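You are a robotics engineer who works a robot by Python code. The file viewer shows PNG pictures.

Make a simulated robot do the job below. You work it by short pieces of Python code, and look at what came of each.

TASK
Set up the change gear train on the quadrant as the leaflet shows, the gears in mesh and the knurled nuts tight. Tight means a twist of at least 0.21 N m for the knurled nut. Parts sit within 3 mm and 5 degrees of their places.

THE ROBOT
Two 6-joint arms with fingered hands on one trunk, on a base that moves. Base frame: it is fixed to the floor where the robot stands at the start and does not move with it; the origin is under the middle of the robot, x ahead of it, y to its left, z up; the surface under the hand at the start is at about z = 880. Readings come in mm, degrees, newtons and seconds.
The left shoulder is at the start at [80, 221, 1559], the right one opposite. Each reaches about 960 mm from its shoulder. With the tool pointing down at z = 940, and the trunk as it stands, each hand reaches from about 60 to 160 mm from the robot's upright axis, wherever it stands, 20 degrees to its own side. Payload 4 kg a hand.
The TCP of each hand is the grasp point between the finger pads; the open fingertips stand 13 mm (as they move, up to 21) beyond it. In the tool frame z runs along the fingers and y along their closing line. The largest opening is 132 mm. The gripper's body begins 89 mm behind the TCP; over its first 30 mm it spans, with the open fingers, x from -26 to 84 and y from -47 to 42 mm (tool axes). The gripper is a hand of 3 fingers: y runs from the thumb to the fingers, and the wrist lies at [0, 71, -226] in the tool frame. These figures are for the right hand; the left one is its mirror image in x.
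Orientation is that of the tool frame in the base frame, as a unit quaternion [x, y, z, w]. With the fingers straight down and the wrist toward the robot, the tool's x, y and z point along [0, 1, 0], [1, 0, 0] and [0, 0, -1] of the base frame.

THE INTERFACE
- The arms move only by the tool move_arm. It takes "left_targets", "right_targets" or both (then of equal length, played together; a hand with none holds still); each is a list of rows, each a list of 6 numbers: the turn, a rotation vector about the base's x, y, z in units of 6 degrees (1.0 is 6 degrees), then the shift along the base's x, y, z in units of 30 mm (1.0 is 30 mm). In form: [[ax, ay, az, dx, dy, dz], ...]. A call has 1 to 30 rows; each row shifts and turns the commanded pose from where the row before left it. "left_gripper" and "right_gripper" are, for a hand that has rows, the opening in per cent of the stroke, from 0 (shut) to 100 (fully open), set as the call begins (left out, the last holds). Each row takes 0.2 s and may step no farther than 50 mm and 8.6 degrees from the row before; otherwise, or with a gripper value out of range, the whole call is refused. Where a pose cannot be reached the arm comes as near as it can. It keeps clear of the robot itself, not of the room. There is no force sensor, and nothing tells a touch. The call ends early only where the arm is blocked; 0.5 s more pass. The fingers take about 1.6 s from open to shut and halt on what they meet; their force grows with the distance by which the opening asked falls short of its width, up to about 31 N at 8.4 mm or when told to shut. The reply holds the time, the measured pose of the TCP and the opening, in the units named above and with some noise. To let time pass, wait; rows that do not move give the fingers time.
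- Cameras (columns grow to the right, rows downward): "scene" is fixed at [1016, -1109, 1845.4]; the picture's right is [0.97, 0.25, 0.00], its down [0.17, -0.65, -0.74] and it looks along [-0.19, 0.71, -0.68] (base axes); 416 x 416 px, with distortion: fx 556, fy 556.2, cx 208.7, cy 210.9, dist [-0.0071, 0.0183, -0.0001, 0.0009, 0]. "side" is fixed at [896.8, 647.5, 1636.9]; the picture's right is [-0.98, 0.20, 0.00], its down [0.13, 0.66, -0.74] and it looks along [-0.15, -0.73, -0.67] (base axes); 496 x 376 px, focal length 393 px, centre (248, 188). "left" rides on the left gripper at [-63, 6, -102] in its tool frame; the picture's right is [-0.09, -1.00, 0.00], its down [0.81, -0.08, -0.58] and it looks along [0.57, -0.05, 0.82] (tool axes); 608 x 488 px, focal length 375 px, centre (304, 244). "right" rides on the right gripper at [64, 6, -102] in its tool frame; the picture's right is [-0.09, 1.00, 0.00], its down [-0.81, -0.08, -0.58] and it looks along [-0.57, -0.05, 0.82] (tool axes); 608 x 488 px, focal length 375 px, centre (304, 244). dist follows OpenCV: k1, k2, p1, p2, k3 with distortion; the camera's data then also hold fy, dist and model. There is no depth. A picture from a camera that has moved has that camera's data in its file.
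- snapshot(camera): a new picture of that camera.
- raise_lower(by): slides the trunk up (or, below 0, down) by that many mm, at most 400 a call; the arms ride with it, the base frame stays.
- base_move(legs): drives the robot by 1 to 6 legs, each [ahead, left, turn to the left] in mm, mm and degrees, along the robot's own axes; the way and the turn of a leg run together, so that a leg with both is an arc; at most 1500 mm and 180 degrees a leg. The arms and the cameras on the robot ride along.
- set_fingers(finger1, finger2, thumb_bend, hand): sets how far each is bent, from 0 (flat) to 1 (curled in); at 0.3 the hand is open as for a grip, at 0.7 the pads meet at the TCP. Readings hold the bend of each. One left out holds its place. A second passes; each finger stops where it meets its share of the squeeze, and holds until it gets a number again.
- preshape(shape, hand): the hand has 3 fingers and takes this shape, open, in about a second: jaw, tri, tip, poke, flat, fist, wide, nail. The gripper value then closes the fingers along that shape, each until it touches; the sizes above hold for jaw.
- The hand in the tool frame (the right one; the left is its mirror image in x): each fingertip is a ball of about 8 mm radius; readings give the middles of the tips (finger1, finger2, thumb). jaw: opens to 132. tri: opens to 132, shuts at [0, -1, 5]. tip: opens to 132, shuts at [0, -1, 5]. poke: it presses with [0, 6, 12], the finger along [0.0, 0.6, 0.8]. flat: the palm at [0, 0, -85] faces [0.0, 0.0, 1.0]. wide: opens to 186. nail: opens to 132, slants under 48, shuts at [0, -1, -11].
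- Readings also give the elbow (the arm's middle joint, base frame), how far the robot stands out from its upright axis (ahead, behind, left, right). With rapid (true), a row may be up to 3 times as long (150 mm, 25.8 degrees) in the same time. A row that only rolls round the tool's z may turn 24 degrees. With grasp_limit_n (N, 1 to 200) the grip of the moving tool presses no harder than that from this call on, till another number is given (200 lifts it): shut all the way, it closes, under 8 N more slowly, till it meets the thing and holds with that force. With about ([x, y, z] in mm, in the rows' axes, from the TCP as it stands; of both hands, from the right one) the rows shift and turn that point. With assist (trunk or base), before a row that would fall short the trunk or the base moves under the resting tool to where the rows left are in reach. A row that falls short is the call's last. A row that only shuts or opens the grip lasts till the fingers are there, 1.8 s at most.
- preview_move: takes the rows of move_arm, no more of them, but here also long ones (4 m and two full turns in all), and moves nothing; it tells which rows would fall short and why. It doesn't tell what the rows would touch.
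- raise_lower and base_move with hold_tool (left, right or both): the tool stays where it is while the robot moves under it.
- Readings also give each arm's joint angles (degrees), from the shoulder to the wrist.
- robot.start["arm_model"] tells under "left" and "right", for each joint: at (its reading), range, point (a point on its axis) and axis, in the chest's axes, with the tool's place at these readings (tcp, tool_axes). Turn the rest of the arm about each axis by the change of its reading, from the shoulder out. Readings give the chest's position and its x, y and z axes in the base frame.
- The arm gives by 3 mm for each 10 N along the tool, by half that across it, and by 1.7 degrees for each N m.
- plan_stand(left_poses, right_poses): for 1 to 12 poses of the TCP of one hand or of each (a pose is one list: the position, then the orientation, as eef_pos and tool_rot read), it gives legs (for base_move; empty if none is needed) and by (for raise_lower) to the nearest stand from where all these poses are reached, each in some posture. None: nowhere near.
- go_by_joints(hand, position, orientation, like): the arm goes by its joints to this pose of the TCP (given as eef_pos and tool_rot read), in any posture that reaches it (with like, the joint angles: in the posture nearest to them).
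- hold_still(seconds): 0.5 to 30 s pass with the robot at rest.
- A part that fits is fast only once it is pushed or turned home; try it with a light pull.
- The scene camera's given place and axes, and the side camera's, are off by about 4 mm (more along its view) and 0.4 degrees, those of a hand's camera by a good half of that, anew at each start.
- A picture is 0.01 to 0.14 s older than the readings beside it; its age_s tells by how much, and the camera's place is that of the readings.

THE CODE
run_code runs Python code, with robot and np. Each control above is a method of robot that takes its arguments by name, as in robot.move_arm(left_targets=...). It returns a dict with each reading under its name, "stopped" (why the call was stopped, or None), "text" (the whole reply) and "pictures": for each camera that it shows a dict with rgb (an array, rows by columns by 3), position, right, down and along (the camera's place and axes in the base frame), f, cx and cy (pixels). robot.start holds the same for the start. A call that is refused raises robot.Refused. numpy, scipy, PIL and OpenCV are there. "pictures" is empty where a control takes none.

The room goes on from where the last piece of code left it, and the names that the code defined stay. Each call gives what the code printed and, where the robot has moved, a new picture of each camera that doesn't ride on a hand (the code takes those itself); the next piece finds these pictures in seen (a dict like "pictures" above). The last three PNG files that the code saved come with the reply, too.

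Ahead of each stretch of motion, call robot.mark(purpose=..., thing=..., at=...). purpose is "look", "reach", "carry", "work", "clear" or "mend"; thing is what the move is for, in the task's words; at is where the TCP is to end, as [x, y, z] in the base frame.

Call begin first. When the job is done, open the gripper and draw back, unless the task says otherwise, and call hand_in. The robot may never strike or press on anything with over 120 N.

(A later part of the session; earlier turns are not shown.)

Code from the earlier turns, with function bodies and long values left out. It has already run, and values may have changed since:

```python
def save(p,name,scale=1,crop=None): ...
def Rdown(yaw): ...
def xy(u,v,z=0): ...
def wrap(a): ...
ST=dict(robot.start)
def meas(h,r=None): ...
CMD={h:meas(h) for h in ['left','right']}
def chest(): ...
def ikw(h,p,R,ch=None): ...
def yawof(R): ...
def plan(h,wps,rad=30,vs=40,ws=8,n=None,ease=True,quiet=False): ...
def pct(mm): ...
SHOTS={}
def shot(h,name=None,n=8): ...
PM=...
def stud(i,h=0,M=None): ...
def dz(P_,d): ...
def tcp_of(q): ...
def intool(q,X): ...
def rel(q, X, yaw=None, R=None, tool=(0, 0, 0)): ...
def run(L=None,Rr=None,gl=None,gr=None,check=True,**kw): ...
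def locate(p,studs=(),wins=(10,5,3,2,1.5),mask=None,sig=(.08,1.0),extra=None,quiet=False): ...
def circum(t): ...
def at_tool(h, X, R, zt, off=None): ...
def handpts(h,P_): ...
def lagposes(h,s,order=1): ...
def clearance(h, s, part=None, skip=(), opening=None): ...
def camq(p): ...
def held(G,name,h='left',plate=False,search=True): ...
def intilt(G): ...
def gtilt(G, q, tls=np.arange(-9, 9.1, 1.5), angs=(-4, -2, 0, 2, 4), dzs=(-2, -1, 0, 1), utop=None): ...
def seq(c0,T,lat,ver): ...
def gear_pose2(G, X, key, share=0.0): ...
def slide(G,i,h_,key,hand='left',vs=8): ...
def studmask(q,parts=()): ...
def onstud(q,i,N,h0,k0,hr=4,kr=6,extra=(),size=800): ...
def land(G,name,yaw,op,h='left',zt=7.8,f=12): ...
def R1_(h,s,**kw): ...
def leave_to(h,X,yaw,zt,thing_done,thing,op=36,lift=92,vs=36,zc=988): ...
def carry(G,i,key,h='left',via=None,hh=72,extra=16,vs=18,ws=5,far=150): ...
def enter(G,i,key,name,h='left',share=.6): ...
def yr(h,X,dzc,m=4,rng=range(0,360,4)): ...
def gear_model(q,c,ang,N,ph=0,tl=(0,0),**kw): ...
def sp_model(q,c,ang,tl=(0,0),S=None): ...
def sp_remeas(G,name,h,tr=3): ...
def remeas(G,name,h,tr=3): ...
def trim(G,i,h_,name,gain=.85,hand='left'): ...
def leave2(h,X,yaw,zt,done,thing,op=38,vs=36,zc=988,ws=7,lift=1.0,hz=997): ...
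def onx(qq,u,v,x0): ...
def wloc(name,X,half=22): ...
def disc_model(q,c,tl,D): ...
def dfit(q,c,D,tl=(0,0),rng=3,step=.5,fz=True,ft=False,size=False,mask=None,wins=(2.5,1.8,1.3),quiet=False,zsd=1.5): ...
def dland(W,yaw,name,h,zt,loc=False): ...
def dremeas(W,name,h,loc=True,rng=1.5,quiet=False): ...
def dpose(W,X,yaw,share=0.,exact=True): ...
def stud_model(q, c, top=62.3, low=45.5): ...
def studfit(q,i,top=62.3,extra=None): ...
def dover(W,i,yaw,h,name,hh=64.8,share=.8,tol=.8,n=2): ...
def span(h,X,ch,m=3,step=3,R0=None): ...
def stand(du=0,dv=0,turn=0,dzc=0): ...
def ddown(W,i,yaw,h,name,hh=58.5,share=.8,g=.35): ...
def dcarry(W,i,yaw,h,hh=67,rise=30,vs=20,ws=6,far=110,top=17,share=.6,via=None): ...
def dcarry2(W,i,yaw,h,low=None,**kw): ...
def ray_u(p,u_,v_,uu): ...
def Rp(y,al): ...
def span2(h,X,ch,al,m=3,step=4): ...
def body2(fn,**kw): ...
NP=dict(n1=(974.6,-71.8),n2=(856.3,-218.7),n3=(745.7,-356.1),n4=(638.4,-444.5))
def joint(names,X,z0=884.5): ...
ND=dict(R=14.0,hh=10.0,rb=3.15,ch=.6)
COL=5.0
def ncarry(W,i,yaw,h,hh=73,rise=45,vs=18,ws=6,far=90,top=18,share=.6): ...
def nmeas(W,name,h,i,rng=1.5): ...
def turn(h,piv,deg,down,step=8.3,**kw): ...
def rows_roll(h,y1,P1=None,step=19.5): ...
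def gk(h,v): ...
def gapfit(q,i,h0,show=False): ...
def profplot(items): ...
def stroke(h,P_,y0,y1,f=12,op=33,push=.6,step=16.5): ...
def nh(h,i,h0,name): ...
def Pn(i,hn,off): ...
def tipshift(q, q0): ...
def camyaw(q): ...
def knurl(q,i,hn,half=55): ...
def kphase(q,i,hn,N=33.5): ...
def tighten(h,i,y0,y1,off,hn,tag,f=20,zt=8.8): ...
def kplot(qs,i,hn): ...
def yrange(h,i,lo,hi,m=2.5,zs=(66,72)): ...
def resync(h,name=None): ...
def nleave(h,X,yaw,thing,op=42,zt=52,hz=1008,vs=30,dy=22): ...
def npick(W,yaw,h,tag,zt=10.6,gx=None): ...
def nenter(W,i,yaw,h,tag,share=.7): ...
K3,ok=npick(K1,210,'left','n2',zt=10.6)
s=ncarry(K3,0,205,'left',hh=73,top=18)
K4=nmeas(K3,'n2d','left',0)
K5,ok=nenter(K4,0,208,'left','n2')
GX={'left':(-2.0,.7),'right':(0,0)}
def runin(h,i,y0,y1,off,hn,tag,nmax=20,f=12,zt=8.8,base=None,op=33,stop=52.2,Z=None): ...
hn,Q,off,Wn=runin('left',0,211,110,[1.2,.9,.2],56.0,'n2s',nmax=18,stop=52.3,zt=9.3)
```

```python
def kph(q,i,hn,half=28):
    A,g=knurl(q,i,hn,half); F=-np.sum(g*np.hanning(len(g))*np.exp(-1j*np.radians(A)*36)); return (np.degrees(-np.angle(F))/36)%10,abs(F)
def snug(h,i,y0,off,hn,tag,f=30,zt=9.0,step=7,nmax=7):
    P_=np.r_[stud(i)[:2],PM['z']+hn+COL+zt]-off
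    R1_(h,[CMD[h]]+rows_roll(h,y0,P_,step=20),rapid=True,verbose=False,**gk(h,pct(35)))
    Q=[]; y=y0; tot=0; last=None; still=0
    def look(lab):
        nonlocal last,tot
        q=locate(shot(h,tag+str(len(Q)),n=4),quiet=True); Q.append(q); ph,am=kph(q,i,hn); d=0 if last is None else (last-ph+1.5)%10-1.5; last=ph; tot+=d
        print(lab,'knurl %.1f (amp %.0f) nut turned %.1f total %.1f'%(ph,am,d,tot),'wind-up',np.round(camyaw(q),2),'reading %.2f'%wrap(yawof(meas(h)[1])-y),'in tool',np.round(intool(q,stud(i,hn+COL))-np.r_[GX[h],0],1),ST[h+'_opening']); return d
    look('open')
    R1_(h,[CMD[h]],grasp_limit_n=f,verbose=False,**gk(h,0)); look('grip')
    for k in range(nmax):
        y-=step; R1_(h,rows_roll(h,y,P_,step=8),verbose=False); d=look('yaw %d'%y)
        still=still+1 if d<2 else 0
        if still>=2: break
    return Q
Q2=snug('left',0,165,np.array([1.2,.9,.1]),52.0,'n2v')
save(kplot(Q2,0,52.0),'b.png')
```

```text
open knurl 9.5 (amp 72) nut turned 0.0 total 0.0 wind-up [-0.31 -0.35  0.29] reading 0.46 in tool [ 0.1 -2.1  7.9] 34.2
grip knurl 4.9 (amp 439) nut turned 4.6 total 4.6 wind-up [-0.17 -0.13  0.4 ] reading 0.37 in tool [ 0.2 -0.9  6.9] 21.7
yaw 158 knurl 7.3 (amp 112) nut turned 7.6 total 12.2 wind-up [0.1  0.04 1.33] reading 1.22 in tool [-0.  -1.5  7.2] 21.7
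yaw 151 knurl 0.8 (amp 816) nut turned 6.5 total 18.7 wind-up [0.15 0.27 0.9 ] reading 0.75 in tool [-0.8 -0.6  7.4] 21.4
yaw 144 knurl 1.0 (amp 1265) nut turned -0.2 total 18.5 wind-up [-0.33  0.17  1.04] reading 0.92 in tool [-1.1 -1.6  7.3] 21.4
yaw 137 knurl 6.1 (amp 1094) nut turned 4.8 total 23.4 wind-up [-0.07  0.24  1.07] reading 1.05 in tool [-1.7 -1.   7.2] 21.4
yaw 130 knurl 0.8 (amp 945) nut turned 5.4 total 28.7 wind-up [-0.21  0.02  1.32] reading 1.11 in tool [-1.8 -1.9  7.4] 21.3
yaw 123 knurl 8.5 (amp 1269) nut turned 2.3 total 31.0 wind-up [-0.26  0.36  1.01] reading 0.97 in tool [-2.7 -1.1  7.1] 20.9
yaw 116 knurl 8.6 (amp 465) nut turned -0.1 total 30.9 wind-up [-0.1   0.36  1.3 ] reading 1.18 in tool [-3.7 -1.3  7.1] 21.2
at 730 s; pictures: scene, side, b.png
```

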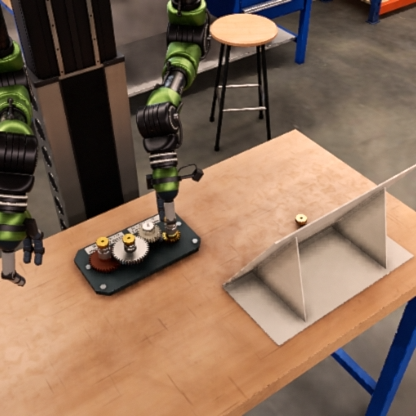

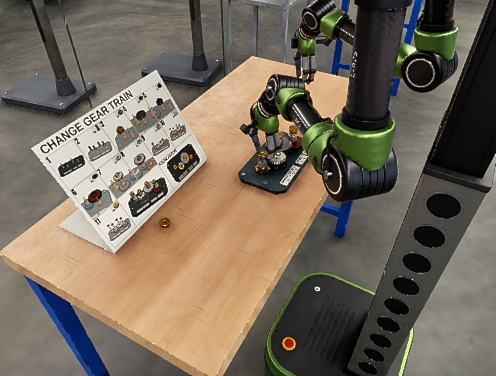

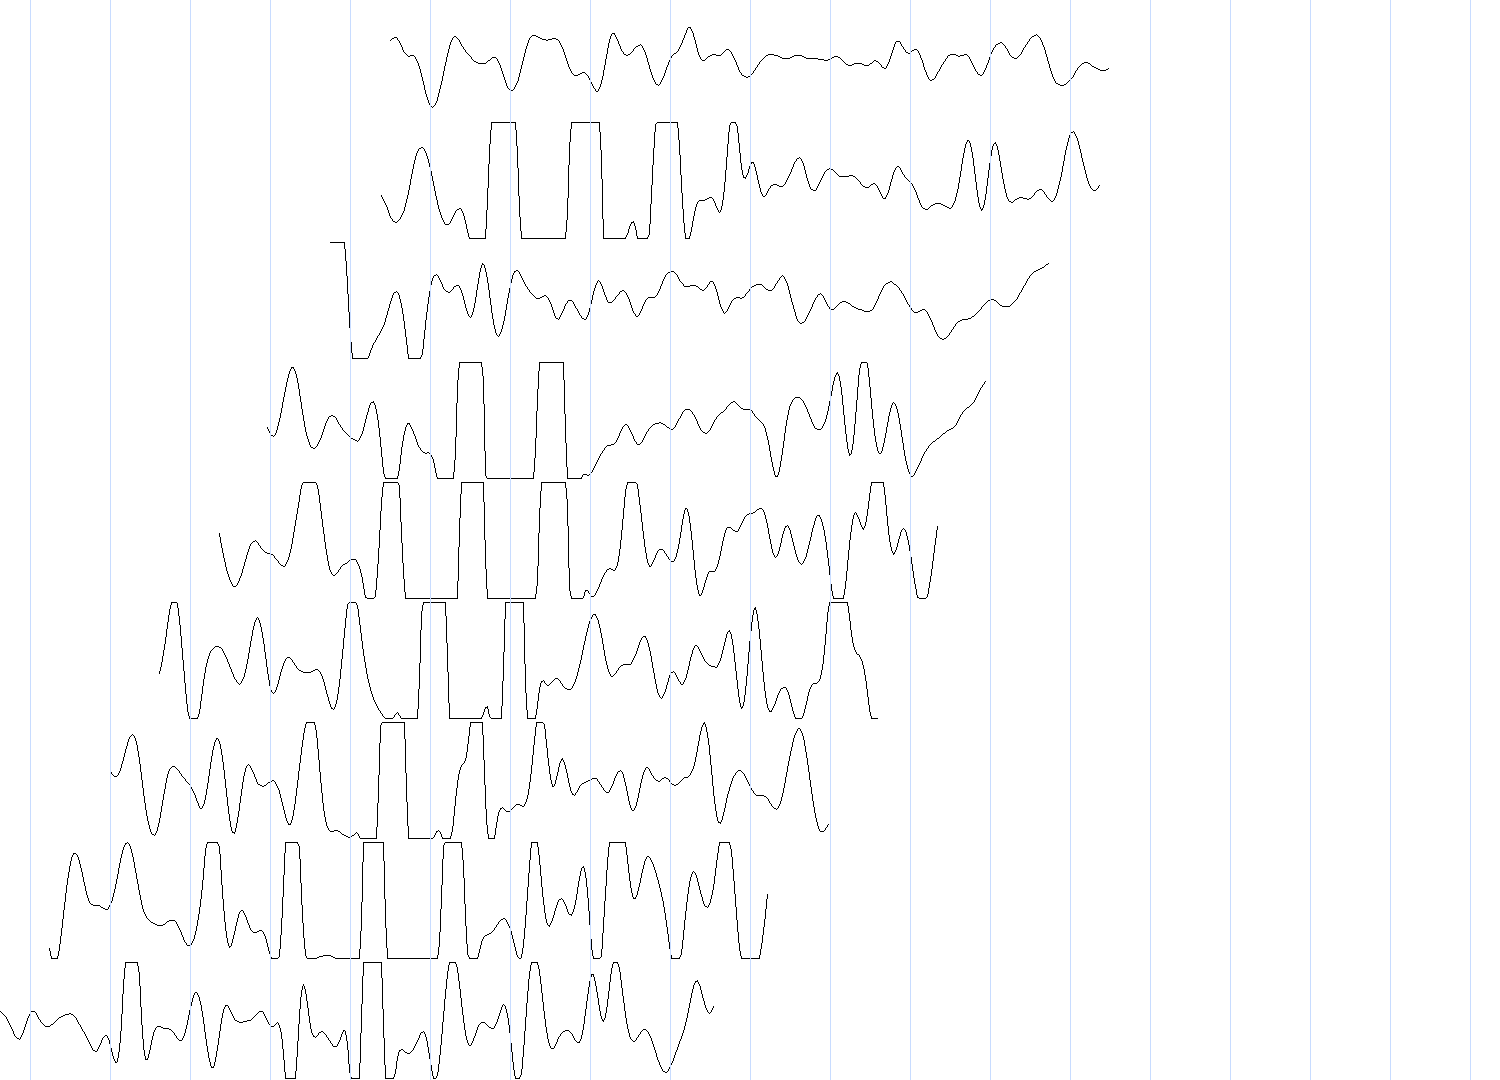

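```python
robot.mark(purpose='clear',thing='third knurled nut',at=[float(x) for x in CMD['left'][0]+[0,0,50]])
run([CMD['left']],gl=pct(38)); qc=resync('left','n2x'); print('released',camyaw(qc),round(gapfit(qc,0,52.2)[0],2),kph(qc,0,52.0))
g=dfit(camq(SHOTS['sp2a']),np.r_[NP['n1'],885.],ND,rng=5,step=1,fz=False); X=g['c']
PL=at_tool('left',X,Rdown(200),52,off=np.zeros(3)); print(span('left',PL[0],chest()),[round(ikw('left',PL[0]+[0,0,d],PL[1])[1],1) for d in(0,-42)])
PR=(stud(3,52.4+COL+9+32),Rdown(135)); CMD['right']=(meas('right')[0]+[0,1.2,1.0],CMD['right'][1])
sL=plan('left',[(np.r_[CMD['left'][0][:2],1012],Rdown(130)),(np.r_[PL[0][:2],1000],PL[1]),PL],rad=[18,40],vs=34,ws=8); print(clearance('left',sL))
sR=plan('right',[dz(PR,30),PR],rad=[20],vs=30,ws=7,n=len(sL))
print(min(np.linalg.norm(handpts('left',a)[:,None]-handpts('right',b)[None],axis=2).min() for a,b in zip(sL,sR)))
```

```text
t=731.6 left pos [ 683.2 -221.4  959.7] err [ 0.14  0.43 -0.8 ] roterr [-0.03  0.11  0.71] open 37.6
resync [-1.3  0.3 -0.1]
released [-0.1   0.17  0.79] 52.17 (np.float64(9.33115759480242), np.float64(554.1187712445033))
disc c [971.69 -68.87 885.  ] tilt [0. 0.]  frac 0.71 rms 0.38 in tool [ 13.82 -76.43  42.2 ]
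(27, 144, 117) [np.float64(46.8), np.float64(52.7)]
left rows 16 min margin 20.7 max joint step 7.7
left clearance {'tips': np.float64(15.0)}
15.0
right rows 16 min margin 18.3 max joint step 3.3
220.88660400185705
at 732 s; pictures: scene, side
```

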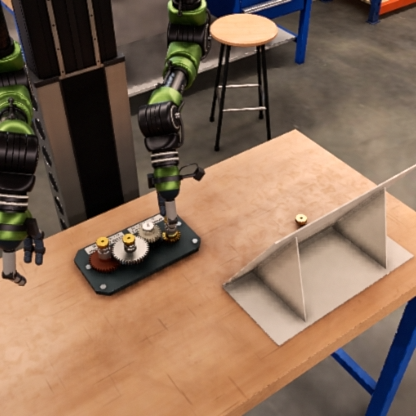

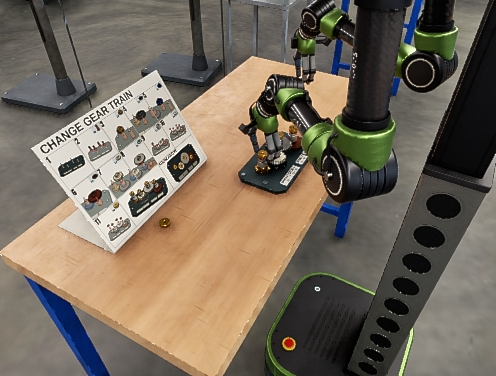

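```python
robot.mark(purpose='reach',thing='fourth knurled nut (left hand); first knurled nut (right hand)',at=[float(x) for x in PL[0]])
run(sL,sR,gl=pct(42),gr=pct(38))
q=resync('right','n4y'); z=gapfit(q,3,52.5)[0]; print('nut',z,'in tool',intool(q,stud(3,z+COL)),camyaw(q)); save(q,'c.png',1.2)
p=shot('left','n1a'); L1=dfit(camq(p),X,ND,rng=6,step=1,fz=False); save(L1['im'],'a.png'); save(p,'b.png',1.2)
```

```text
t=735.5 left pos [973.4 -69.3 938.6] err [-0.16  0.59  1.6 ] roterr [-0.03  0.16  0.46] open 42.1
t=735.5 right pos [ 564.2 -330.   992.7] err [ 2.62 -0.13 -0.3 ] roterr [-0.27 -0.24  0.03] open 39.1
resync [ 4.2 -0.4  0.4]
nut 52.076592783671586 in tool [ 2.62  3.26 41.76] [-0.16 -0.26 -0.02]
disc c [972.25 -70.52 885.  ] tilt [0. 0.]  frac 0.87 rms 0.25 in tool [ 0.03  0.23 53.5 ]
at 736 s; pictures: scene, side, c.png, a.png, b.png
```

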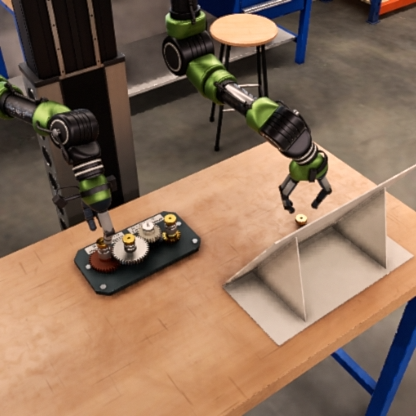

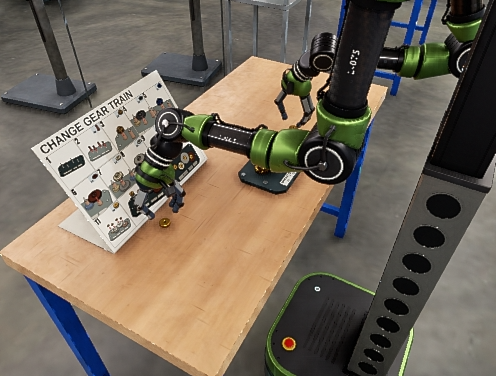

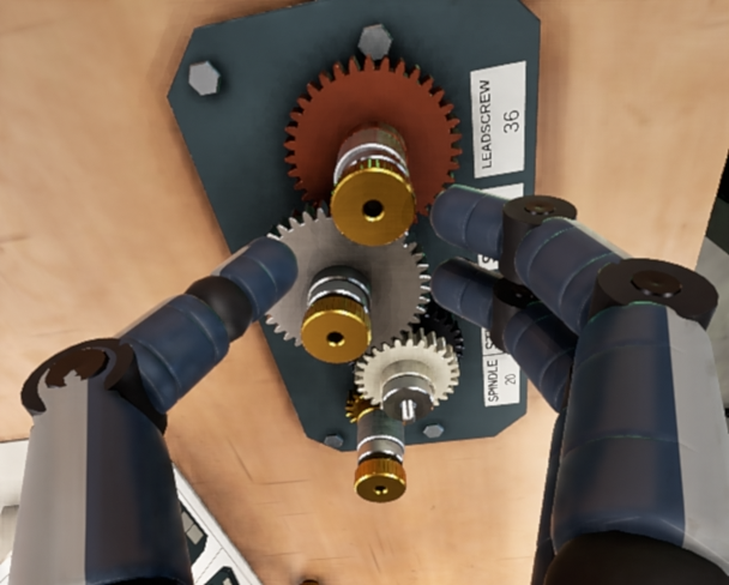

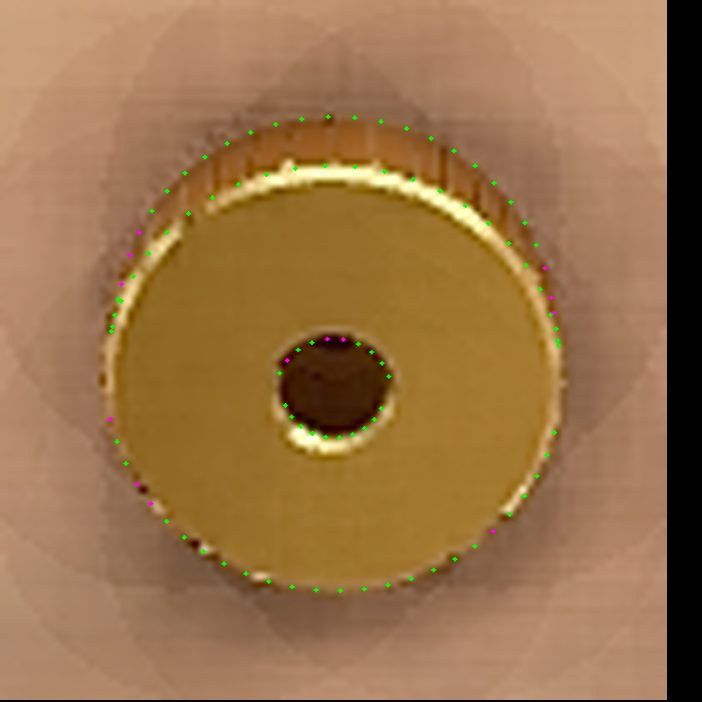

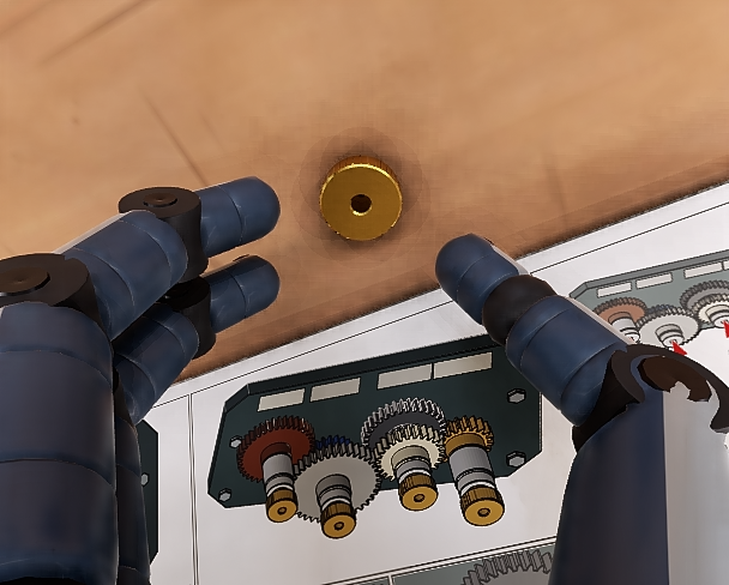

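```python
t=intool(q,stud(3,52.4+COL)); TR=(np.r_[stud(3)[:2]+.2*(CMD['right'][0][:2]-stud(3)[:2]),PM['z']+52.4+COL+8.6],Rdown(135))
PL2=rel(L1['q'],L1['c'],200,tool=(-1.8,1.5,10.6))
run(seq(CMD['left'],PL2,[.6,1,1,1,1],[.25,.6,.83,.95,1]),seq(CMD['right'],TR,[.7,1,1,1,1],[.2,.55,.8,.94,1]))
qa=locate(shot('right','n4z0',n=4),quiet=True); t=intool(qa,stud(3,52.4+COL)); print('right open',t,camyaw(qa),kph(qa,3,52.4))
p=shot('left','n1b'); L2=dfit(camq(p),L1['c'],ND,rng=3,wins=(1.8,1.3,1.1),zsd=2)
if np.hypot(*t[:2])<2.5 and 7<t[2]<10.5:
    robot.mark(purpose='work',thing='first knurled nut',at=[float(v) for v in TR[0]])
    run(None,[CMD['right']]+rows_roll('right',97,step=8),gr=0,grasp_limit_n=30)
    qb=locate(shot('right','n4z1',n=6),quiet=True); print('turned',intool(qb,stud(3,52.4+COL)),camyaw(qb),kph(qb,3,52.4),gapfit(qb,3,52.4)[0],ST['right_fingertips']); save(qb,'a.png',1.3)
```

```text
t=737.0 left pos [975.7 -71.1 895.1] err [0.32 0.07 1.  ] roterr [-0.03  0.16  0.46] open 42.1
t=737.0 right pos [ 561.  -330.6  959.7] err [-1.41 -0.64 -0.9 ] roterr [-0.27 -0.24  0.03] open 39.1
right open [0.56 0.34 9.05] [-0.2  -0.25 -0.  ] (np.float64(0.5391566955621405), np.float64(1391.9131370769487))
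disc c [973.64 -69.75 884.34] tilt [0. 0.]  frac 0.72 rms 0.28 in tool [-1.69  2.7  10.46]
t=739.5 right pos [ 561.8 -331.8  959.2] err [-0.61 -1.84 -1.4 ] roterr [-0.34 -0.02  0.8 ] open 19.9
turned [0.99 1.67 8.03] [-0.33  0.05  0.89] (np.float64(0.5662064201072545), np.float64(904.7253657272008)) 52.332230150994434 [[11.8, 16.2, 4.9], [-11.6, 14.4, 4.8], [0.0, -18.2, 3.4]]
at 739 s; pictures: scene, side, a.png
```

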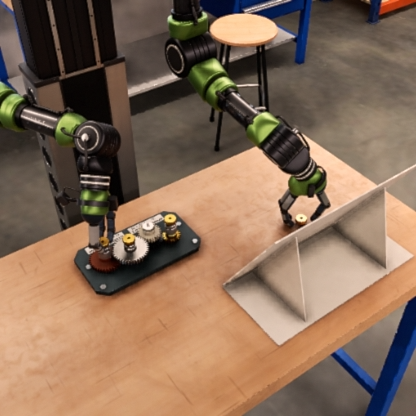

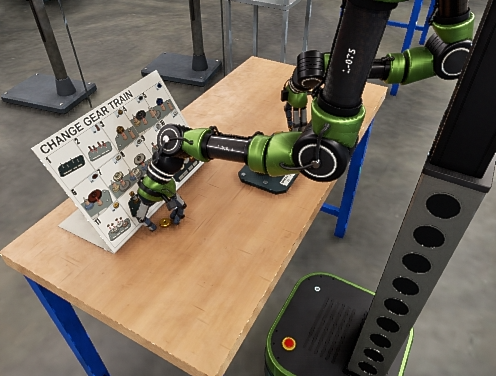

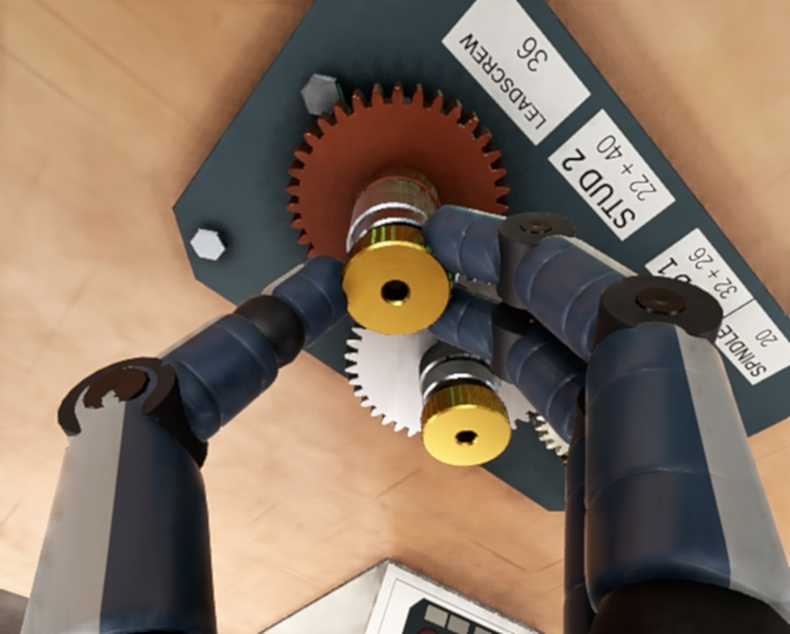

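```python
robot.mark(purpose='reach',thing='fourth knurled nut (the right hand lets go of the first)',at=[float(v) for v in CMD['left'][0]])
run([CMD['left']],[CMD['right']],gl=0,gr=pct(38),grasp_limit_n=12); print(circum(ST['left_fingertips']),ST['left_opening'],ST['right_opening'])
L3=dremeas(L2,'n1c','left',loc=False); print(intilt(L3)); save(L3['im'],'c.png')
if 19<ST['left_opening']<24.5 and L3['inf']['frac']>.5 and ST['right_opening']>32:
    robot.mark(purpose='carry',thing='fourth knurled nut onto stud 1',at=[float(v) for v in stud(1,72)])
    sL=ncarry(L3,1,178,'left',hh=74,top=20,far=135,vs=24,rise=40)
    park=(xy(-70,700,1040),Rdown(95))
    sR=plan('right',[(np.r_[CMD['right'][0][:2],1020],Rdown(97)),park],rad=[20],vs=30,ws=7); assert clearance('right',sR)>4
    sRp=sR+[sR[-1]]*(len(sL)-len(sR)); print(min(np.linalg.norm(handpts('left',a)[:,None]-handpts('right',b)[None],axis=2).min() for a,b in zip(sL,sRp)))
    run(sL,sR)
    L4=nmeas(L3,'n1d','left',1); save(L4['im'],'a.png'); save(L4['q'],'b.png',1.5)
```

```text
t=741.1 left pos [974.9 -70.4 893.4] err [-0.48  0.77 -0.7 ] roterr [0.   0.   0.46] open 22.1
t=741.1 right pos [ 560.9 -330.5  959.4] err [-1.51 -0.54 -1.2 ] roterr [-0.35  0.09  0.11] open 39.3
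[-0.   2.6 11.3] 22.1 39.3
disc c [973.5  -71.31 884.81] tilt [ 0.04 -2.29]  frac 0.62 rms 0.31 in tool [-1.57  1.94 10.09]
finger side z 10.81 thumb side z 9.30 x-tilt -0.7
left rows 21 min margin 15.5 max joint step 5.0
left clearance {'tips': np.float64(12.4), 'part': np.float64(8.9)}
right rows 11 min margin 23.2 max joint step 6.9
right clearance {'tips': np.float64(13.6)}
164.4827572731989
t=745.7 left pos [ 638.1 -246.1  976.2] err [-0.43 -2.36 -1.63] roterr [-0.22 -0.23  0.39] open 20.0
t=745.7 right pos [ 488.  -505.  1039.7] err [-3.24 -1.43 -0.3 ] roterr [-0.11 -0.12  0.27] open 39.3
n1d: nut bottom h 67.57 off [ 0.64 -1.45] tilt [0.3 0.3] frac 0.66 | in tool [-1.6   1.41 10.06] | tcp h 82.58 tcp-cmd [ 0.58 -2.41 -0.65] open 20.0
at 746 s; pictures: scene, side, c.png, a.png, b.png
```

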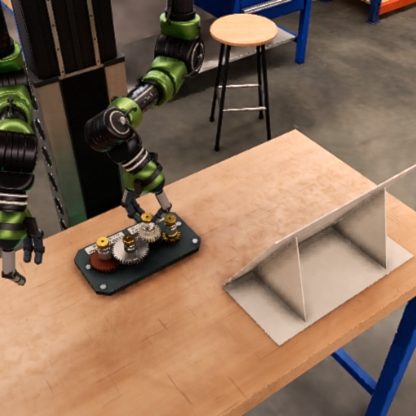

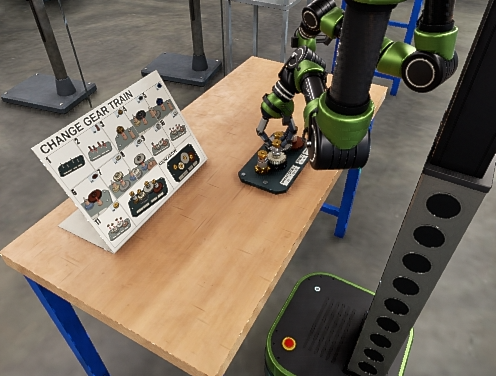

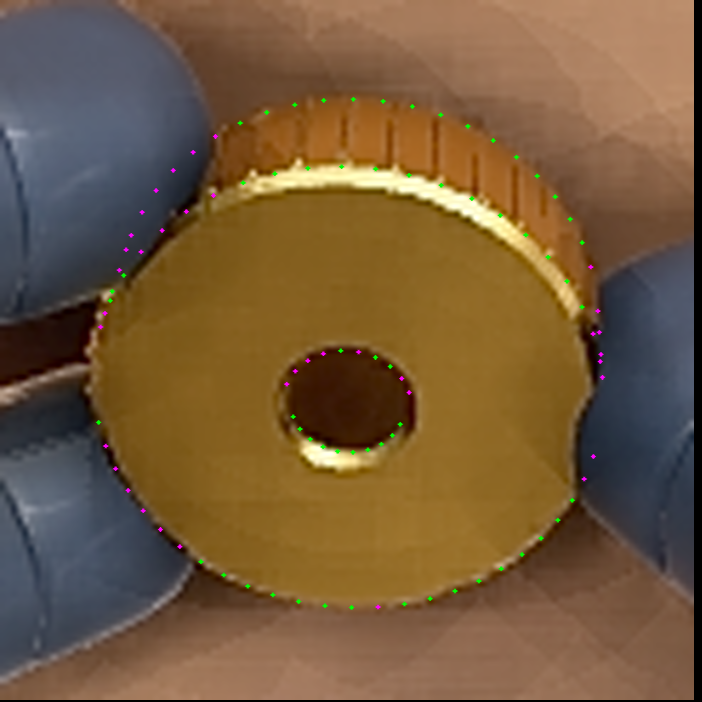

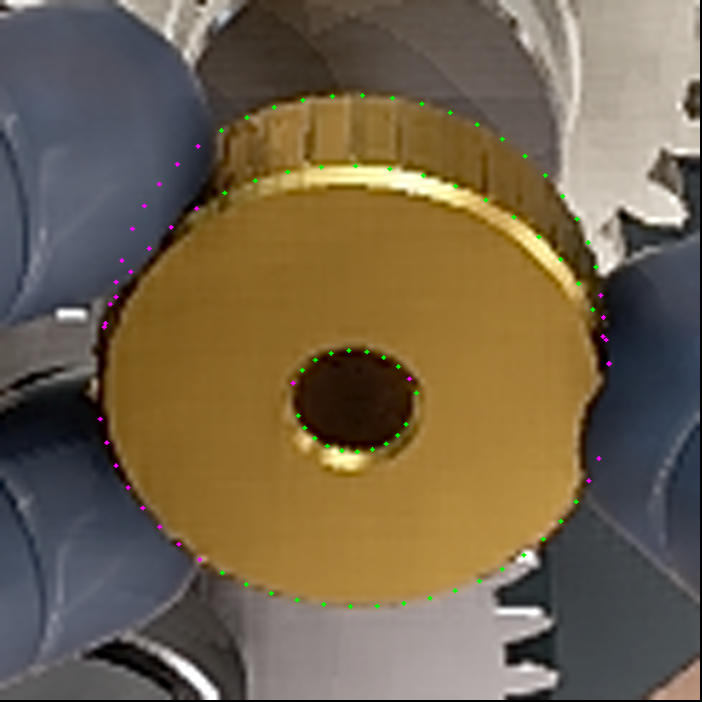

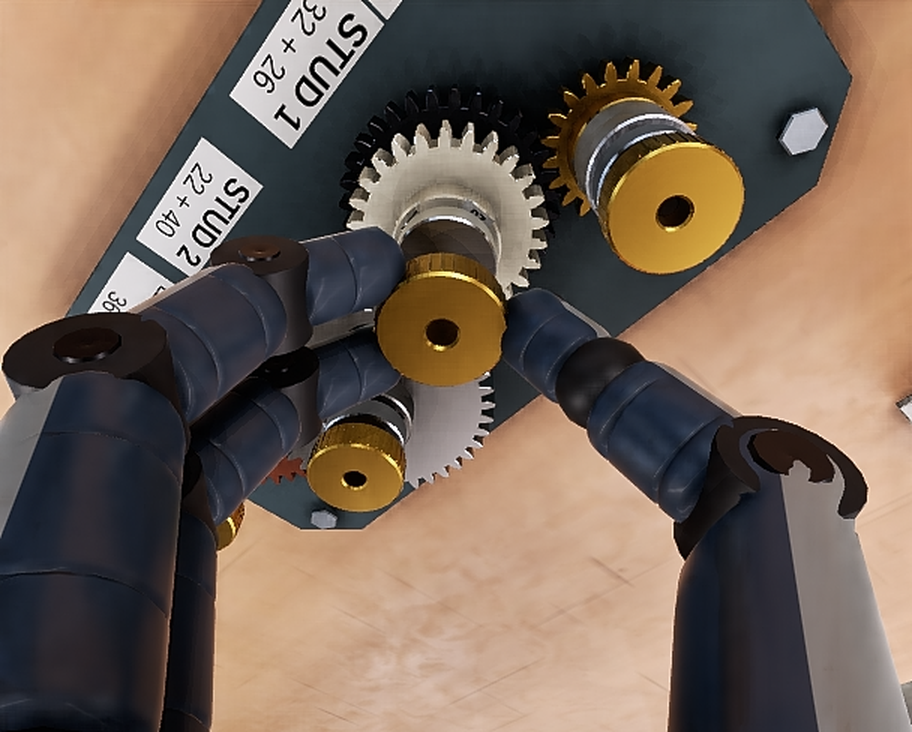

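```python
L5,ok=nenter(L4,1,178,'left','n1'); save(L5['im'],'a.png')
if ok:
    robot.mark(purpose='work',thing='fourth knurled nut',at=[float(v) for v in stud(1,67)])
    q=L5['q']; piv=L5['c']-(tcp_of(q)-q['cmd'][0]); turn('left',piv,-76,max(1.5,L5['c'][2]-PM['z']-COL-54.6))
    z,q2,pr,im=nh('left',1,56.2,'n1g'); save(q2,'b.png',1.5)
    offs=[tcp_of(x)+x['cmd'][1]@np.r_[GX['left'],0]-x['cmd'][0] for x in (L4['q'],q,q2)]; print(np.round(offs,1),camyaw(q2))
```

```text
t=746.5 left pos [ 635.6 -243.   973.8] err [-2.36 -0.37 -1.29] roterr [-0.09 -0.18  0.38] open 20.0
n1e0: nut bottom h 65.21 off [-0.78  0.27] tilt [-0.3 -0.2] frac 0.66 | in tool [-1.56  1.31 10.18] | tcp h 80.38 tcp-cmd [-0.48 -1.69 -0.11] open 20.0
t=747.8 left pos [ 638.1 -243.6  963.6] err [-0.32 -0.77 -3.28] roterr [-0.2  -0.04  0.22] open 19.7
n1f: nut bottom h 55.96 off [-0.03 -0.36] tilt [-0.4  0.4] frac 0.61 | in tool [-1.26  1.84  9.96] | tcp h 70.90 tcp-cmd [ 0.35 -1.87 -1.38] open 19.7
t=750.5 left pos [ 636.3 -245.1  965.2] err [ 0.66 -1.47 -0.18] roterr [-0.41 -0.07  0.52] open 19.2
   n1g nut bottom 55.72 in tool [-2.2  0.6 10. ]
[[-0.  -0.4 -0.6]
 [-0.3  0.1 -1.4]
 [ 1.   0.6 -0. ]] [-0.36 -0.13  0.53]
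at 750 s; pictures: scene, side, a.png, b.png
```

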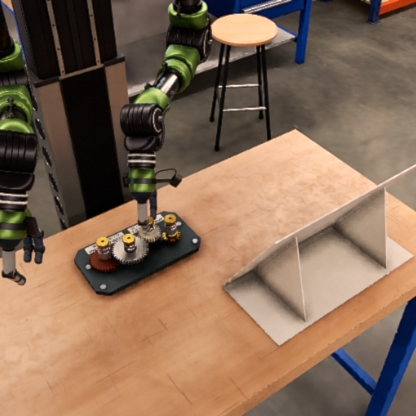

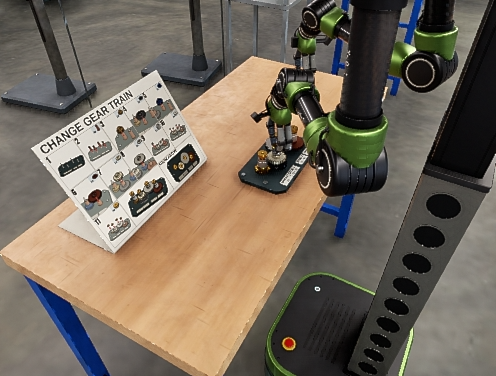

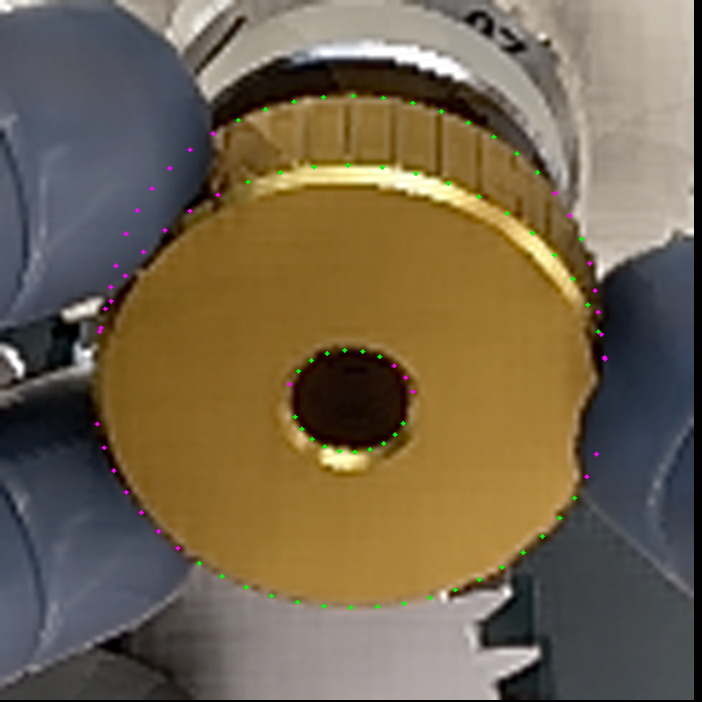

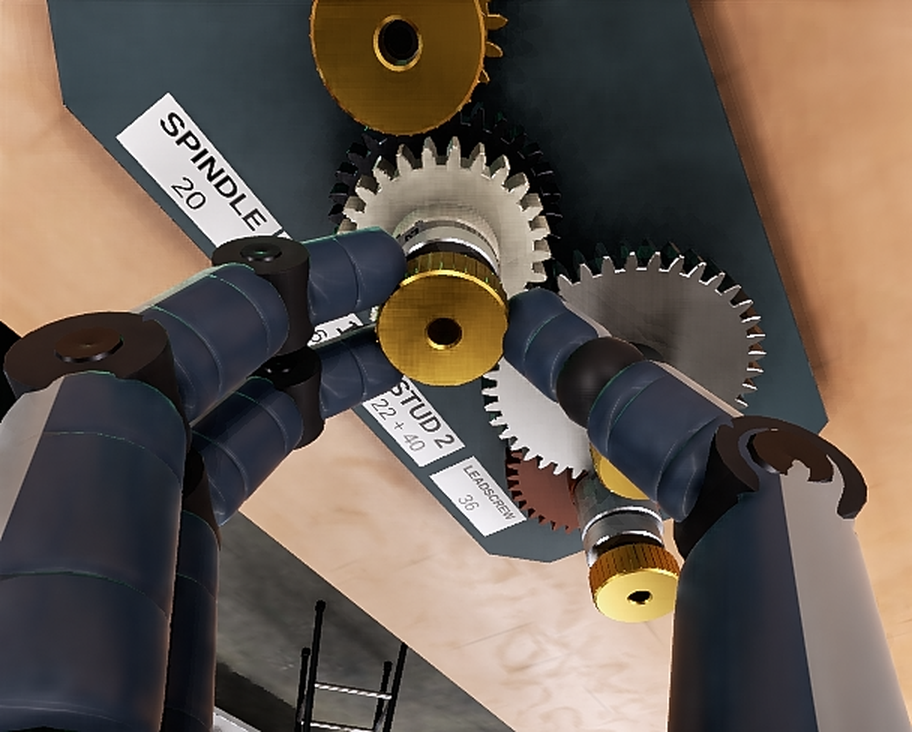

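```python
hn,Q,off,Wn=runin('left',1,178,102,[.4,.2,-.5],55.7,'n1s',nmax=21,stop=52.15,zt=9.5,base=[.6]*9,op=32)
save(profplot([(str(k),)+gapfit(q,1,54)[1:3] for k,q in list(enumerate(Q))[-7:]]),'a.png'); save(Q[-1],'b.png',1.5)
```

```text
0 t 755 open 31.1 grip 22.1 nut 55.56 est 55.53 wind-up 0.54 (base 0.60) in tool [ 0.3 -1.1 10.2] tcp-cmd [-1.3  0.2  0. ]
 1 t 760 open 30.7 grip 20.5 nut 55.24 est 55.30 wind-up 0.91 (base 0.60) in tool [-0.1 -0.1 10.3] tcp-cmd [-1.6 -0.9  0.3]
 2 t 765 open 32.8 grip 19.1 nut 55.37 est 55.21 wind-up 0.64 (base 0.60) in tool [-0.1 -1.4  9.1] tcp-cmd [-1.8  0.4 -0.2]
 3 t 770 open 32.4 grip 19.7 nut 55.15 est 55.08 wind-up 0.40 (base 0.60) in tool [-0.2 -0.4  9.8] tcp-cmd [-1.7 -0.5  0.2]
 4 t 775 open 32.3 grip 20.5 nut 55.00 est 54.93 wind-up 0.45 (base 0.60) in tool [ 0.7 -0.5  9.6] tcp-cmd [-0.9 -0.3  0.1]
 5 t 780 open 32.4 grip 19.4 nut 54.33 est 54.58 wind-up 0.46 (base 0.60) in tool [-0.1 -0.8  9.9] tcp-cmd [-1.7 -0.1 -0.1]
 6 t 785 open 31.3 grip 20.1 nut 54.36 est 54.38 wind-up 0.66 (base 0.60) in tool [ 0.3 -0.7 10.5] tcp-cmd [-1.2 -0.2  0.7]
 7 t 790 open 31.0 grip 19.7 nut 54.16 est 54.18 wind-up 0.61 (base 0.60) in tool [ 1.2  0.  10.1] tcp-cmd [-0.2 -0.7  0.7]
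 8 t 795 open 32.2 grip 19.1 nut 54.02 est 54.00 wind-up 0.76 (base 0.60) in tool [0.6 0.1 9.9] tcp-cmd [-0.8 -0.8  0.8]
 9 t 800 open 31.3 grip 20.5 nut 53.50 est 53.69 wind-up 0.67 (base 0.60) in tool [ 0.4 -0.6  9.5] tcp-cmd [-1.2 -0.3  0.2]
10 t 804 open 31.8 grip 21.1 nut 53.51 est 53.50 wind-up 0.49 (base 0.60) in tool [ 0.7 -0.4 10.2] tcp-cmd [-0.8 -0.3  1. ]
11 t 809 open 32.6 grip 20.8 nut 53.40 est 53.35 wind-up 0.70 (base 0.60) in tool [ 0.5 -0.8  9.1] tcp-cmd [-1.1 -0.1  0.3]
12 t 814 open 32.1 grip 20.9 nut 53.09 est 53.13 wind-up 0.41 (base 0.60) in tool [ 1.  -0.3 10. ] tcp-cmd [-0.5 -0.4  0.8]
13 t 819 open 33.0 grip 20.6 nut 52.99 est 52.96 wind-up 0.39 (base 0.60) in tool [ 1.7 -0.6 10.3] tcp-cmd [0.1 0.  1.3]
14 t 823 open 31.8 grip 19.8 nut 52.81 est 52.79 wind-up 0.58 (base 0.60) in tool [ 0.7 -0.1 10.1] tcp-cmd [-0.7 -0.6  1.5]
15 t 828 open 32.1 grip 20.9 nut 52.64 est 52.61 wind-up 0.55 (base 0.60) in tool [0.9 0.2 9.4] tcp-cmd [-0.5 -1.   1. ]
16 t 833 open 31.9 grip 20.1 nut 52.33 est 52.39 wind-up 0.47 (base 0.60) in tool [ 1.3 -1.2  9.7] tcp-cmd [-0.4  0.6  1. ]
17 t 838 open 32.6 grip 20.8 nut 51.97 est 52.11 wind-up 0.50 (base 0.60) in tool [ 0.1 -0.8 10.2] tcp-cmd [-1.5 -0.1  1.3]
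at 838 s; pictures: scene, side, a.png, b.png
```

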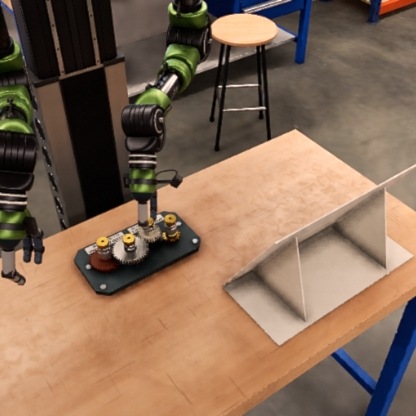

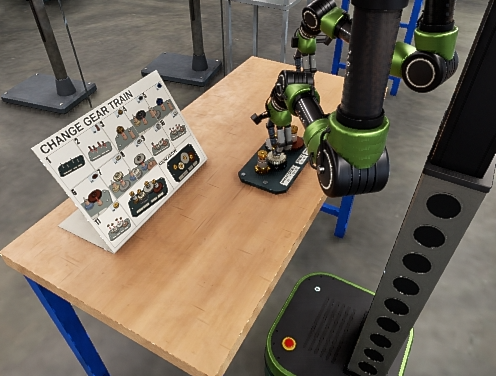

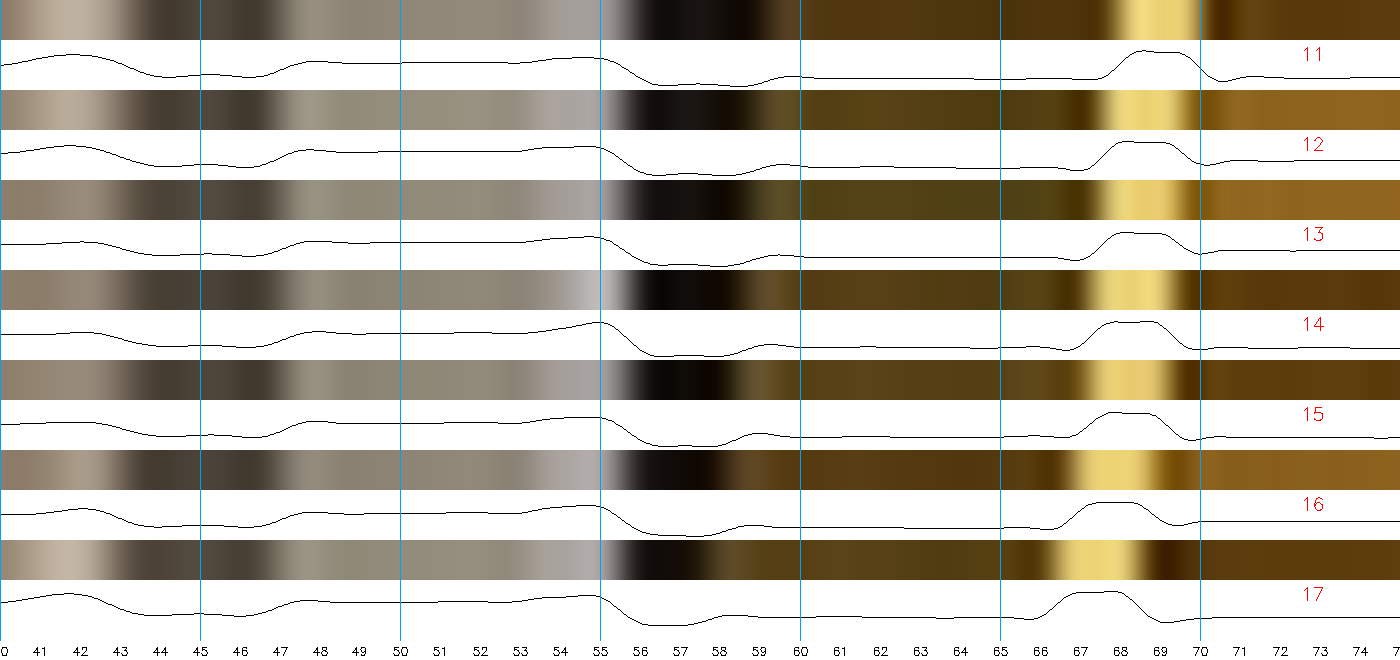

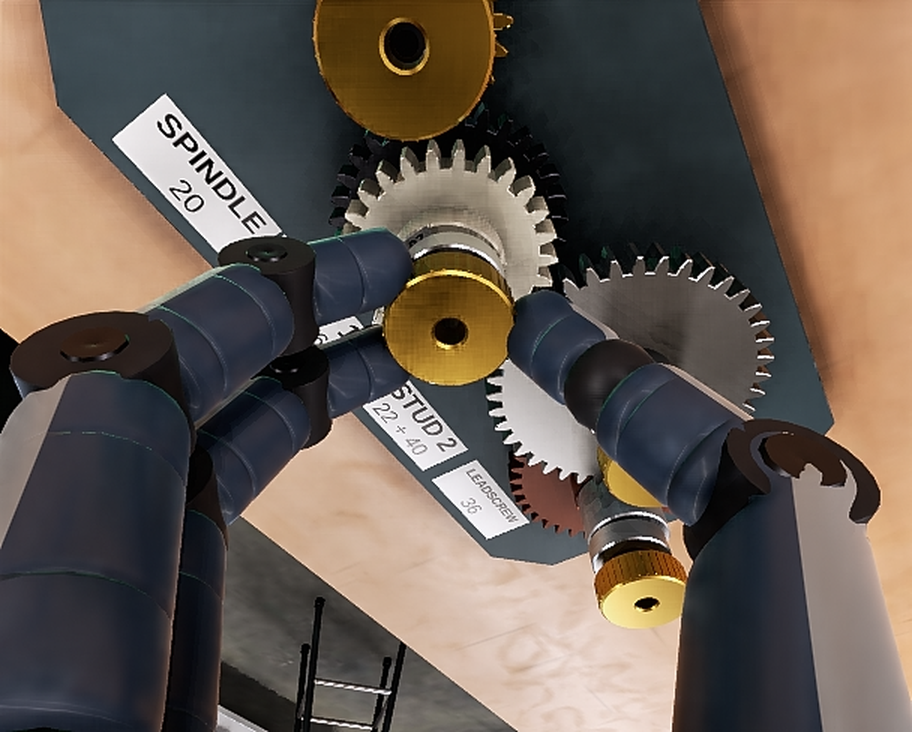

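```python
def firm(h,i,y0,y1,off,hn,tag,zt=9.3):
    P_=np.r_[stud(i)[:2],PM['z']+hn+COL+zt]-off
    R1_(h,[CMD[h]]+rows_roll(h,y0,P_,step=20),rapid=True,verbose=False,**gk(h,pct(33)))
    R1_(h,[CMD[h]]+rows_roll(h,y1,P_,step=8.4),grasp_limit_n=30,verbose=False,**gk(h,0)); Q=[]
    def look():
        q=locate(shot(h,tag+str(len(Q)),n=4),quiet=True); Q.append(q); ph,am=kph(q,i,hn); t=intool(q,stud(i,hn+COL))-np.r_[GX[h],0]
        print('yaw %.0f knurl %.1f (amp %.0f) nut %.2f wind-up'%(yawof(CMD[h][1]),ph,am,gapfit(q,i,hn)[0]),np.round(camyaw(q),2),'in tool',np.round(t,1),ST[h+'_opening']); return camyaw(q)[2]
    w=look(); return Q,P_,look,w
Q3,P_,look,w=firm('left',1,175,113,off,52.0,'n1v')
if w>.85:
    run(rows_roll('left',108,P_,step=8),verbose=False); look()
save(kplot(Q3,1,52.0),'b.png'); save(Q3[-1],'a.png',1.3)
```

```text
yaw 113 knurl 5.5 (amp 975) nut 51.98 wind-up [-0.26 -0.03  0.47] in tool [ 1.1 -0.9  8.6] 22.1
at 843 s; pictures: scene, side, b.png, a.png
```

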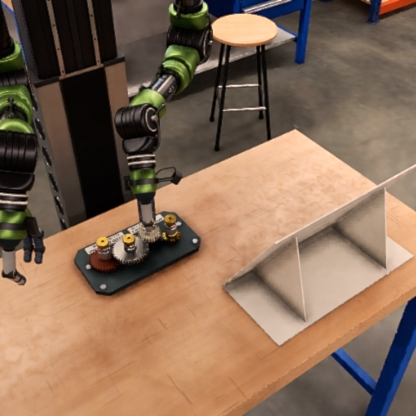

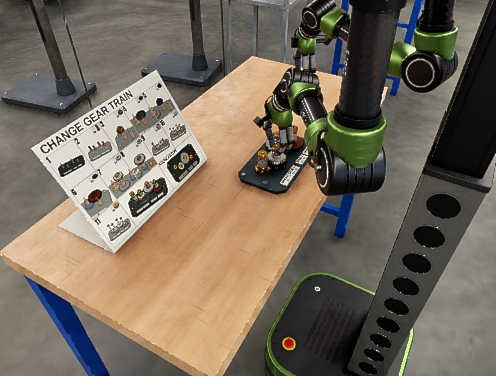

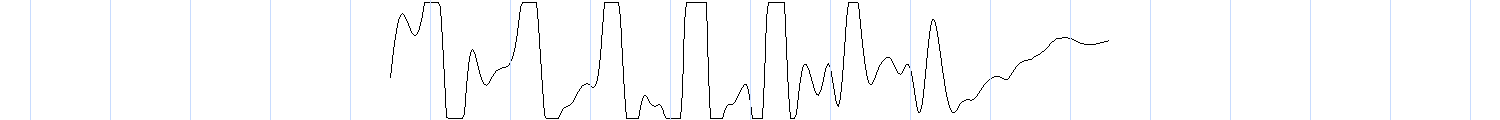

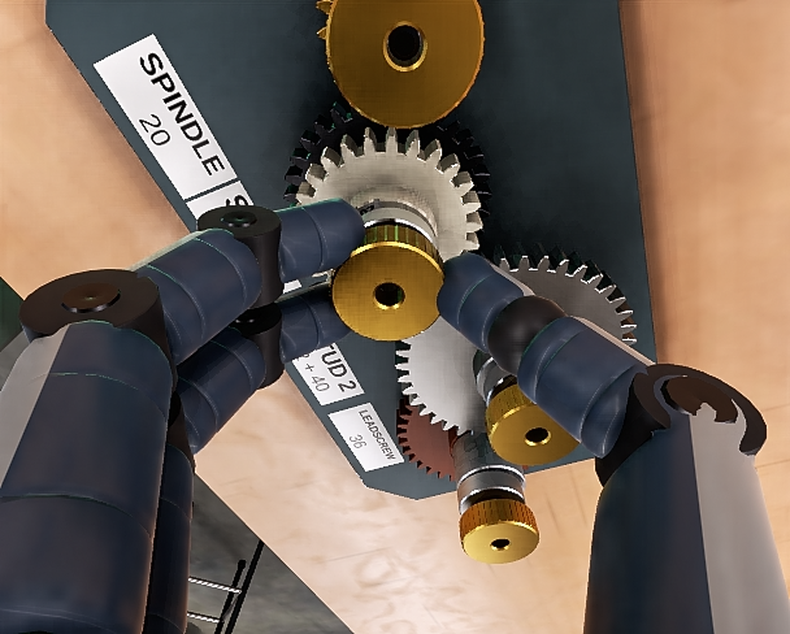

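```python
Q3,P_,look,w=firm('left',1,175,113,off+[.4,.3,.3],51.9,'n1w',zt=9.6)
if w>.85:
    run(rows_roll('left',108,P_,step=8),verbose=False); look()
save(kplot(Q3,1,52.0),'b.png'); save(Q3[-1],'a.png',1.3)
```

```text
yaw 113 knurl 8.5 (amp 122) nut 51.96 wind-up [-0.34  0.25  0.67] in tool [ 0.7 -2.   8.4] 20.8
at 849 s; pictures: scene, side, b.png, a.png
```

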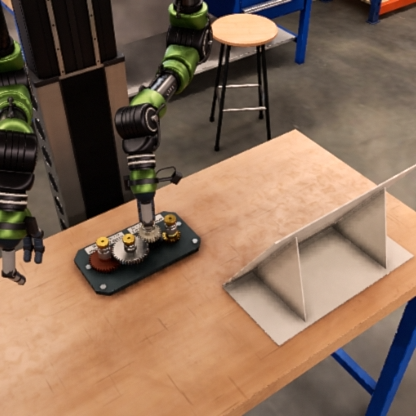

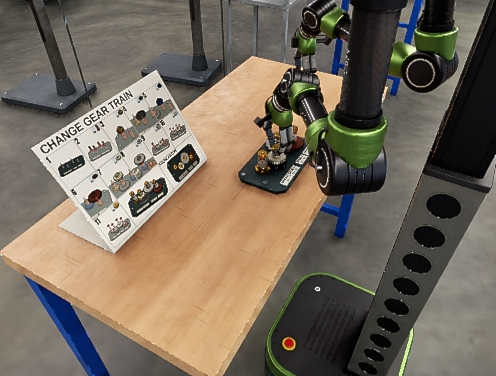

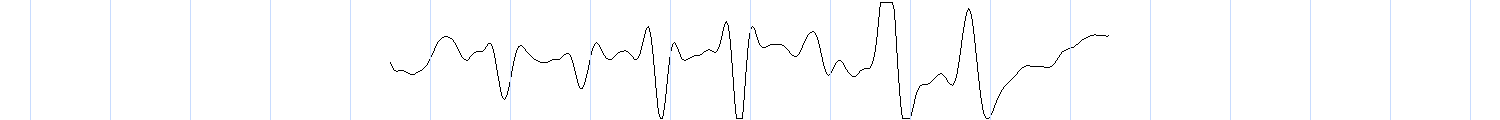

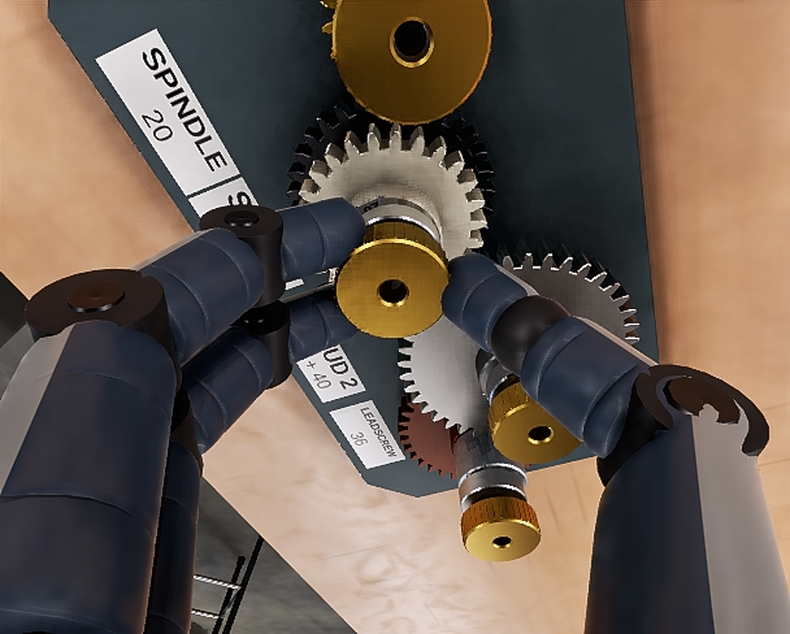

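```python
Q3,P_,look,w=firm('left',1,175,113,off+[.4,.8,.3],51.9,'n1x',zt=9.6)
if w>.85:
    run(rows_roll('left',108,P_,step=8),verbose=False); look()
save(kplot(Q3,1,52.0),'b.png'); save(Q3[-1],'a.png',1.3)
```

```text
yaw 113 knurl 0.3 (amp 203) nut 51.59 wind-up [-0.21  0.51  1.  ] in tool [-4.7 -0.9  8.5] 19.1
yaw 108 knurl 2.0 (amp 568) nut 51.82 wind-up [-0.18  0.31  0.81] in tool [-5.3 -0.6  8.6] 19.3
at 856 s; pictures: scene, side, b.png, a.png
```

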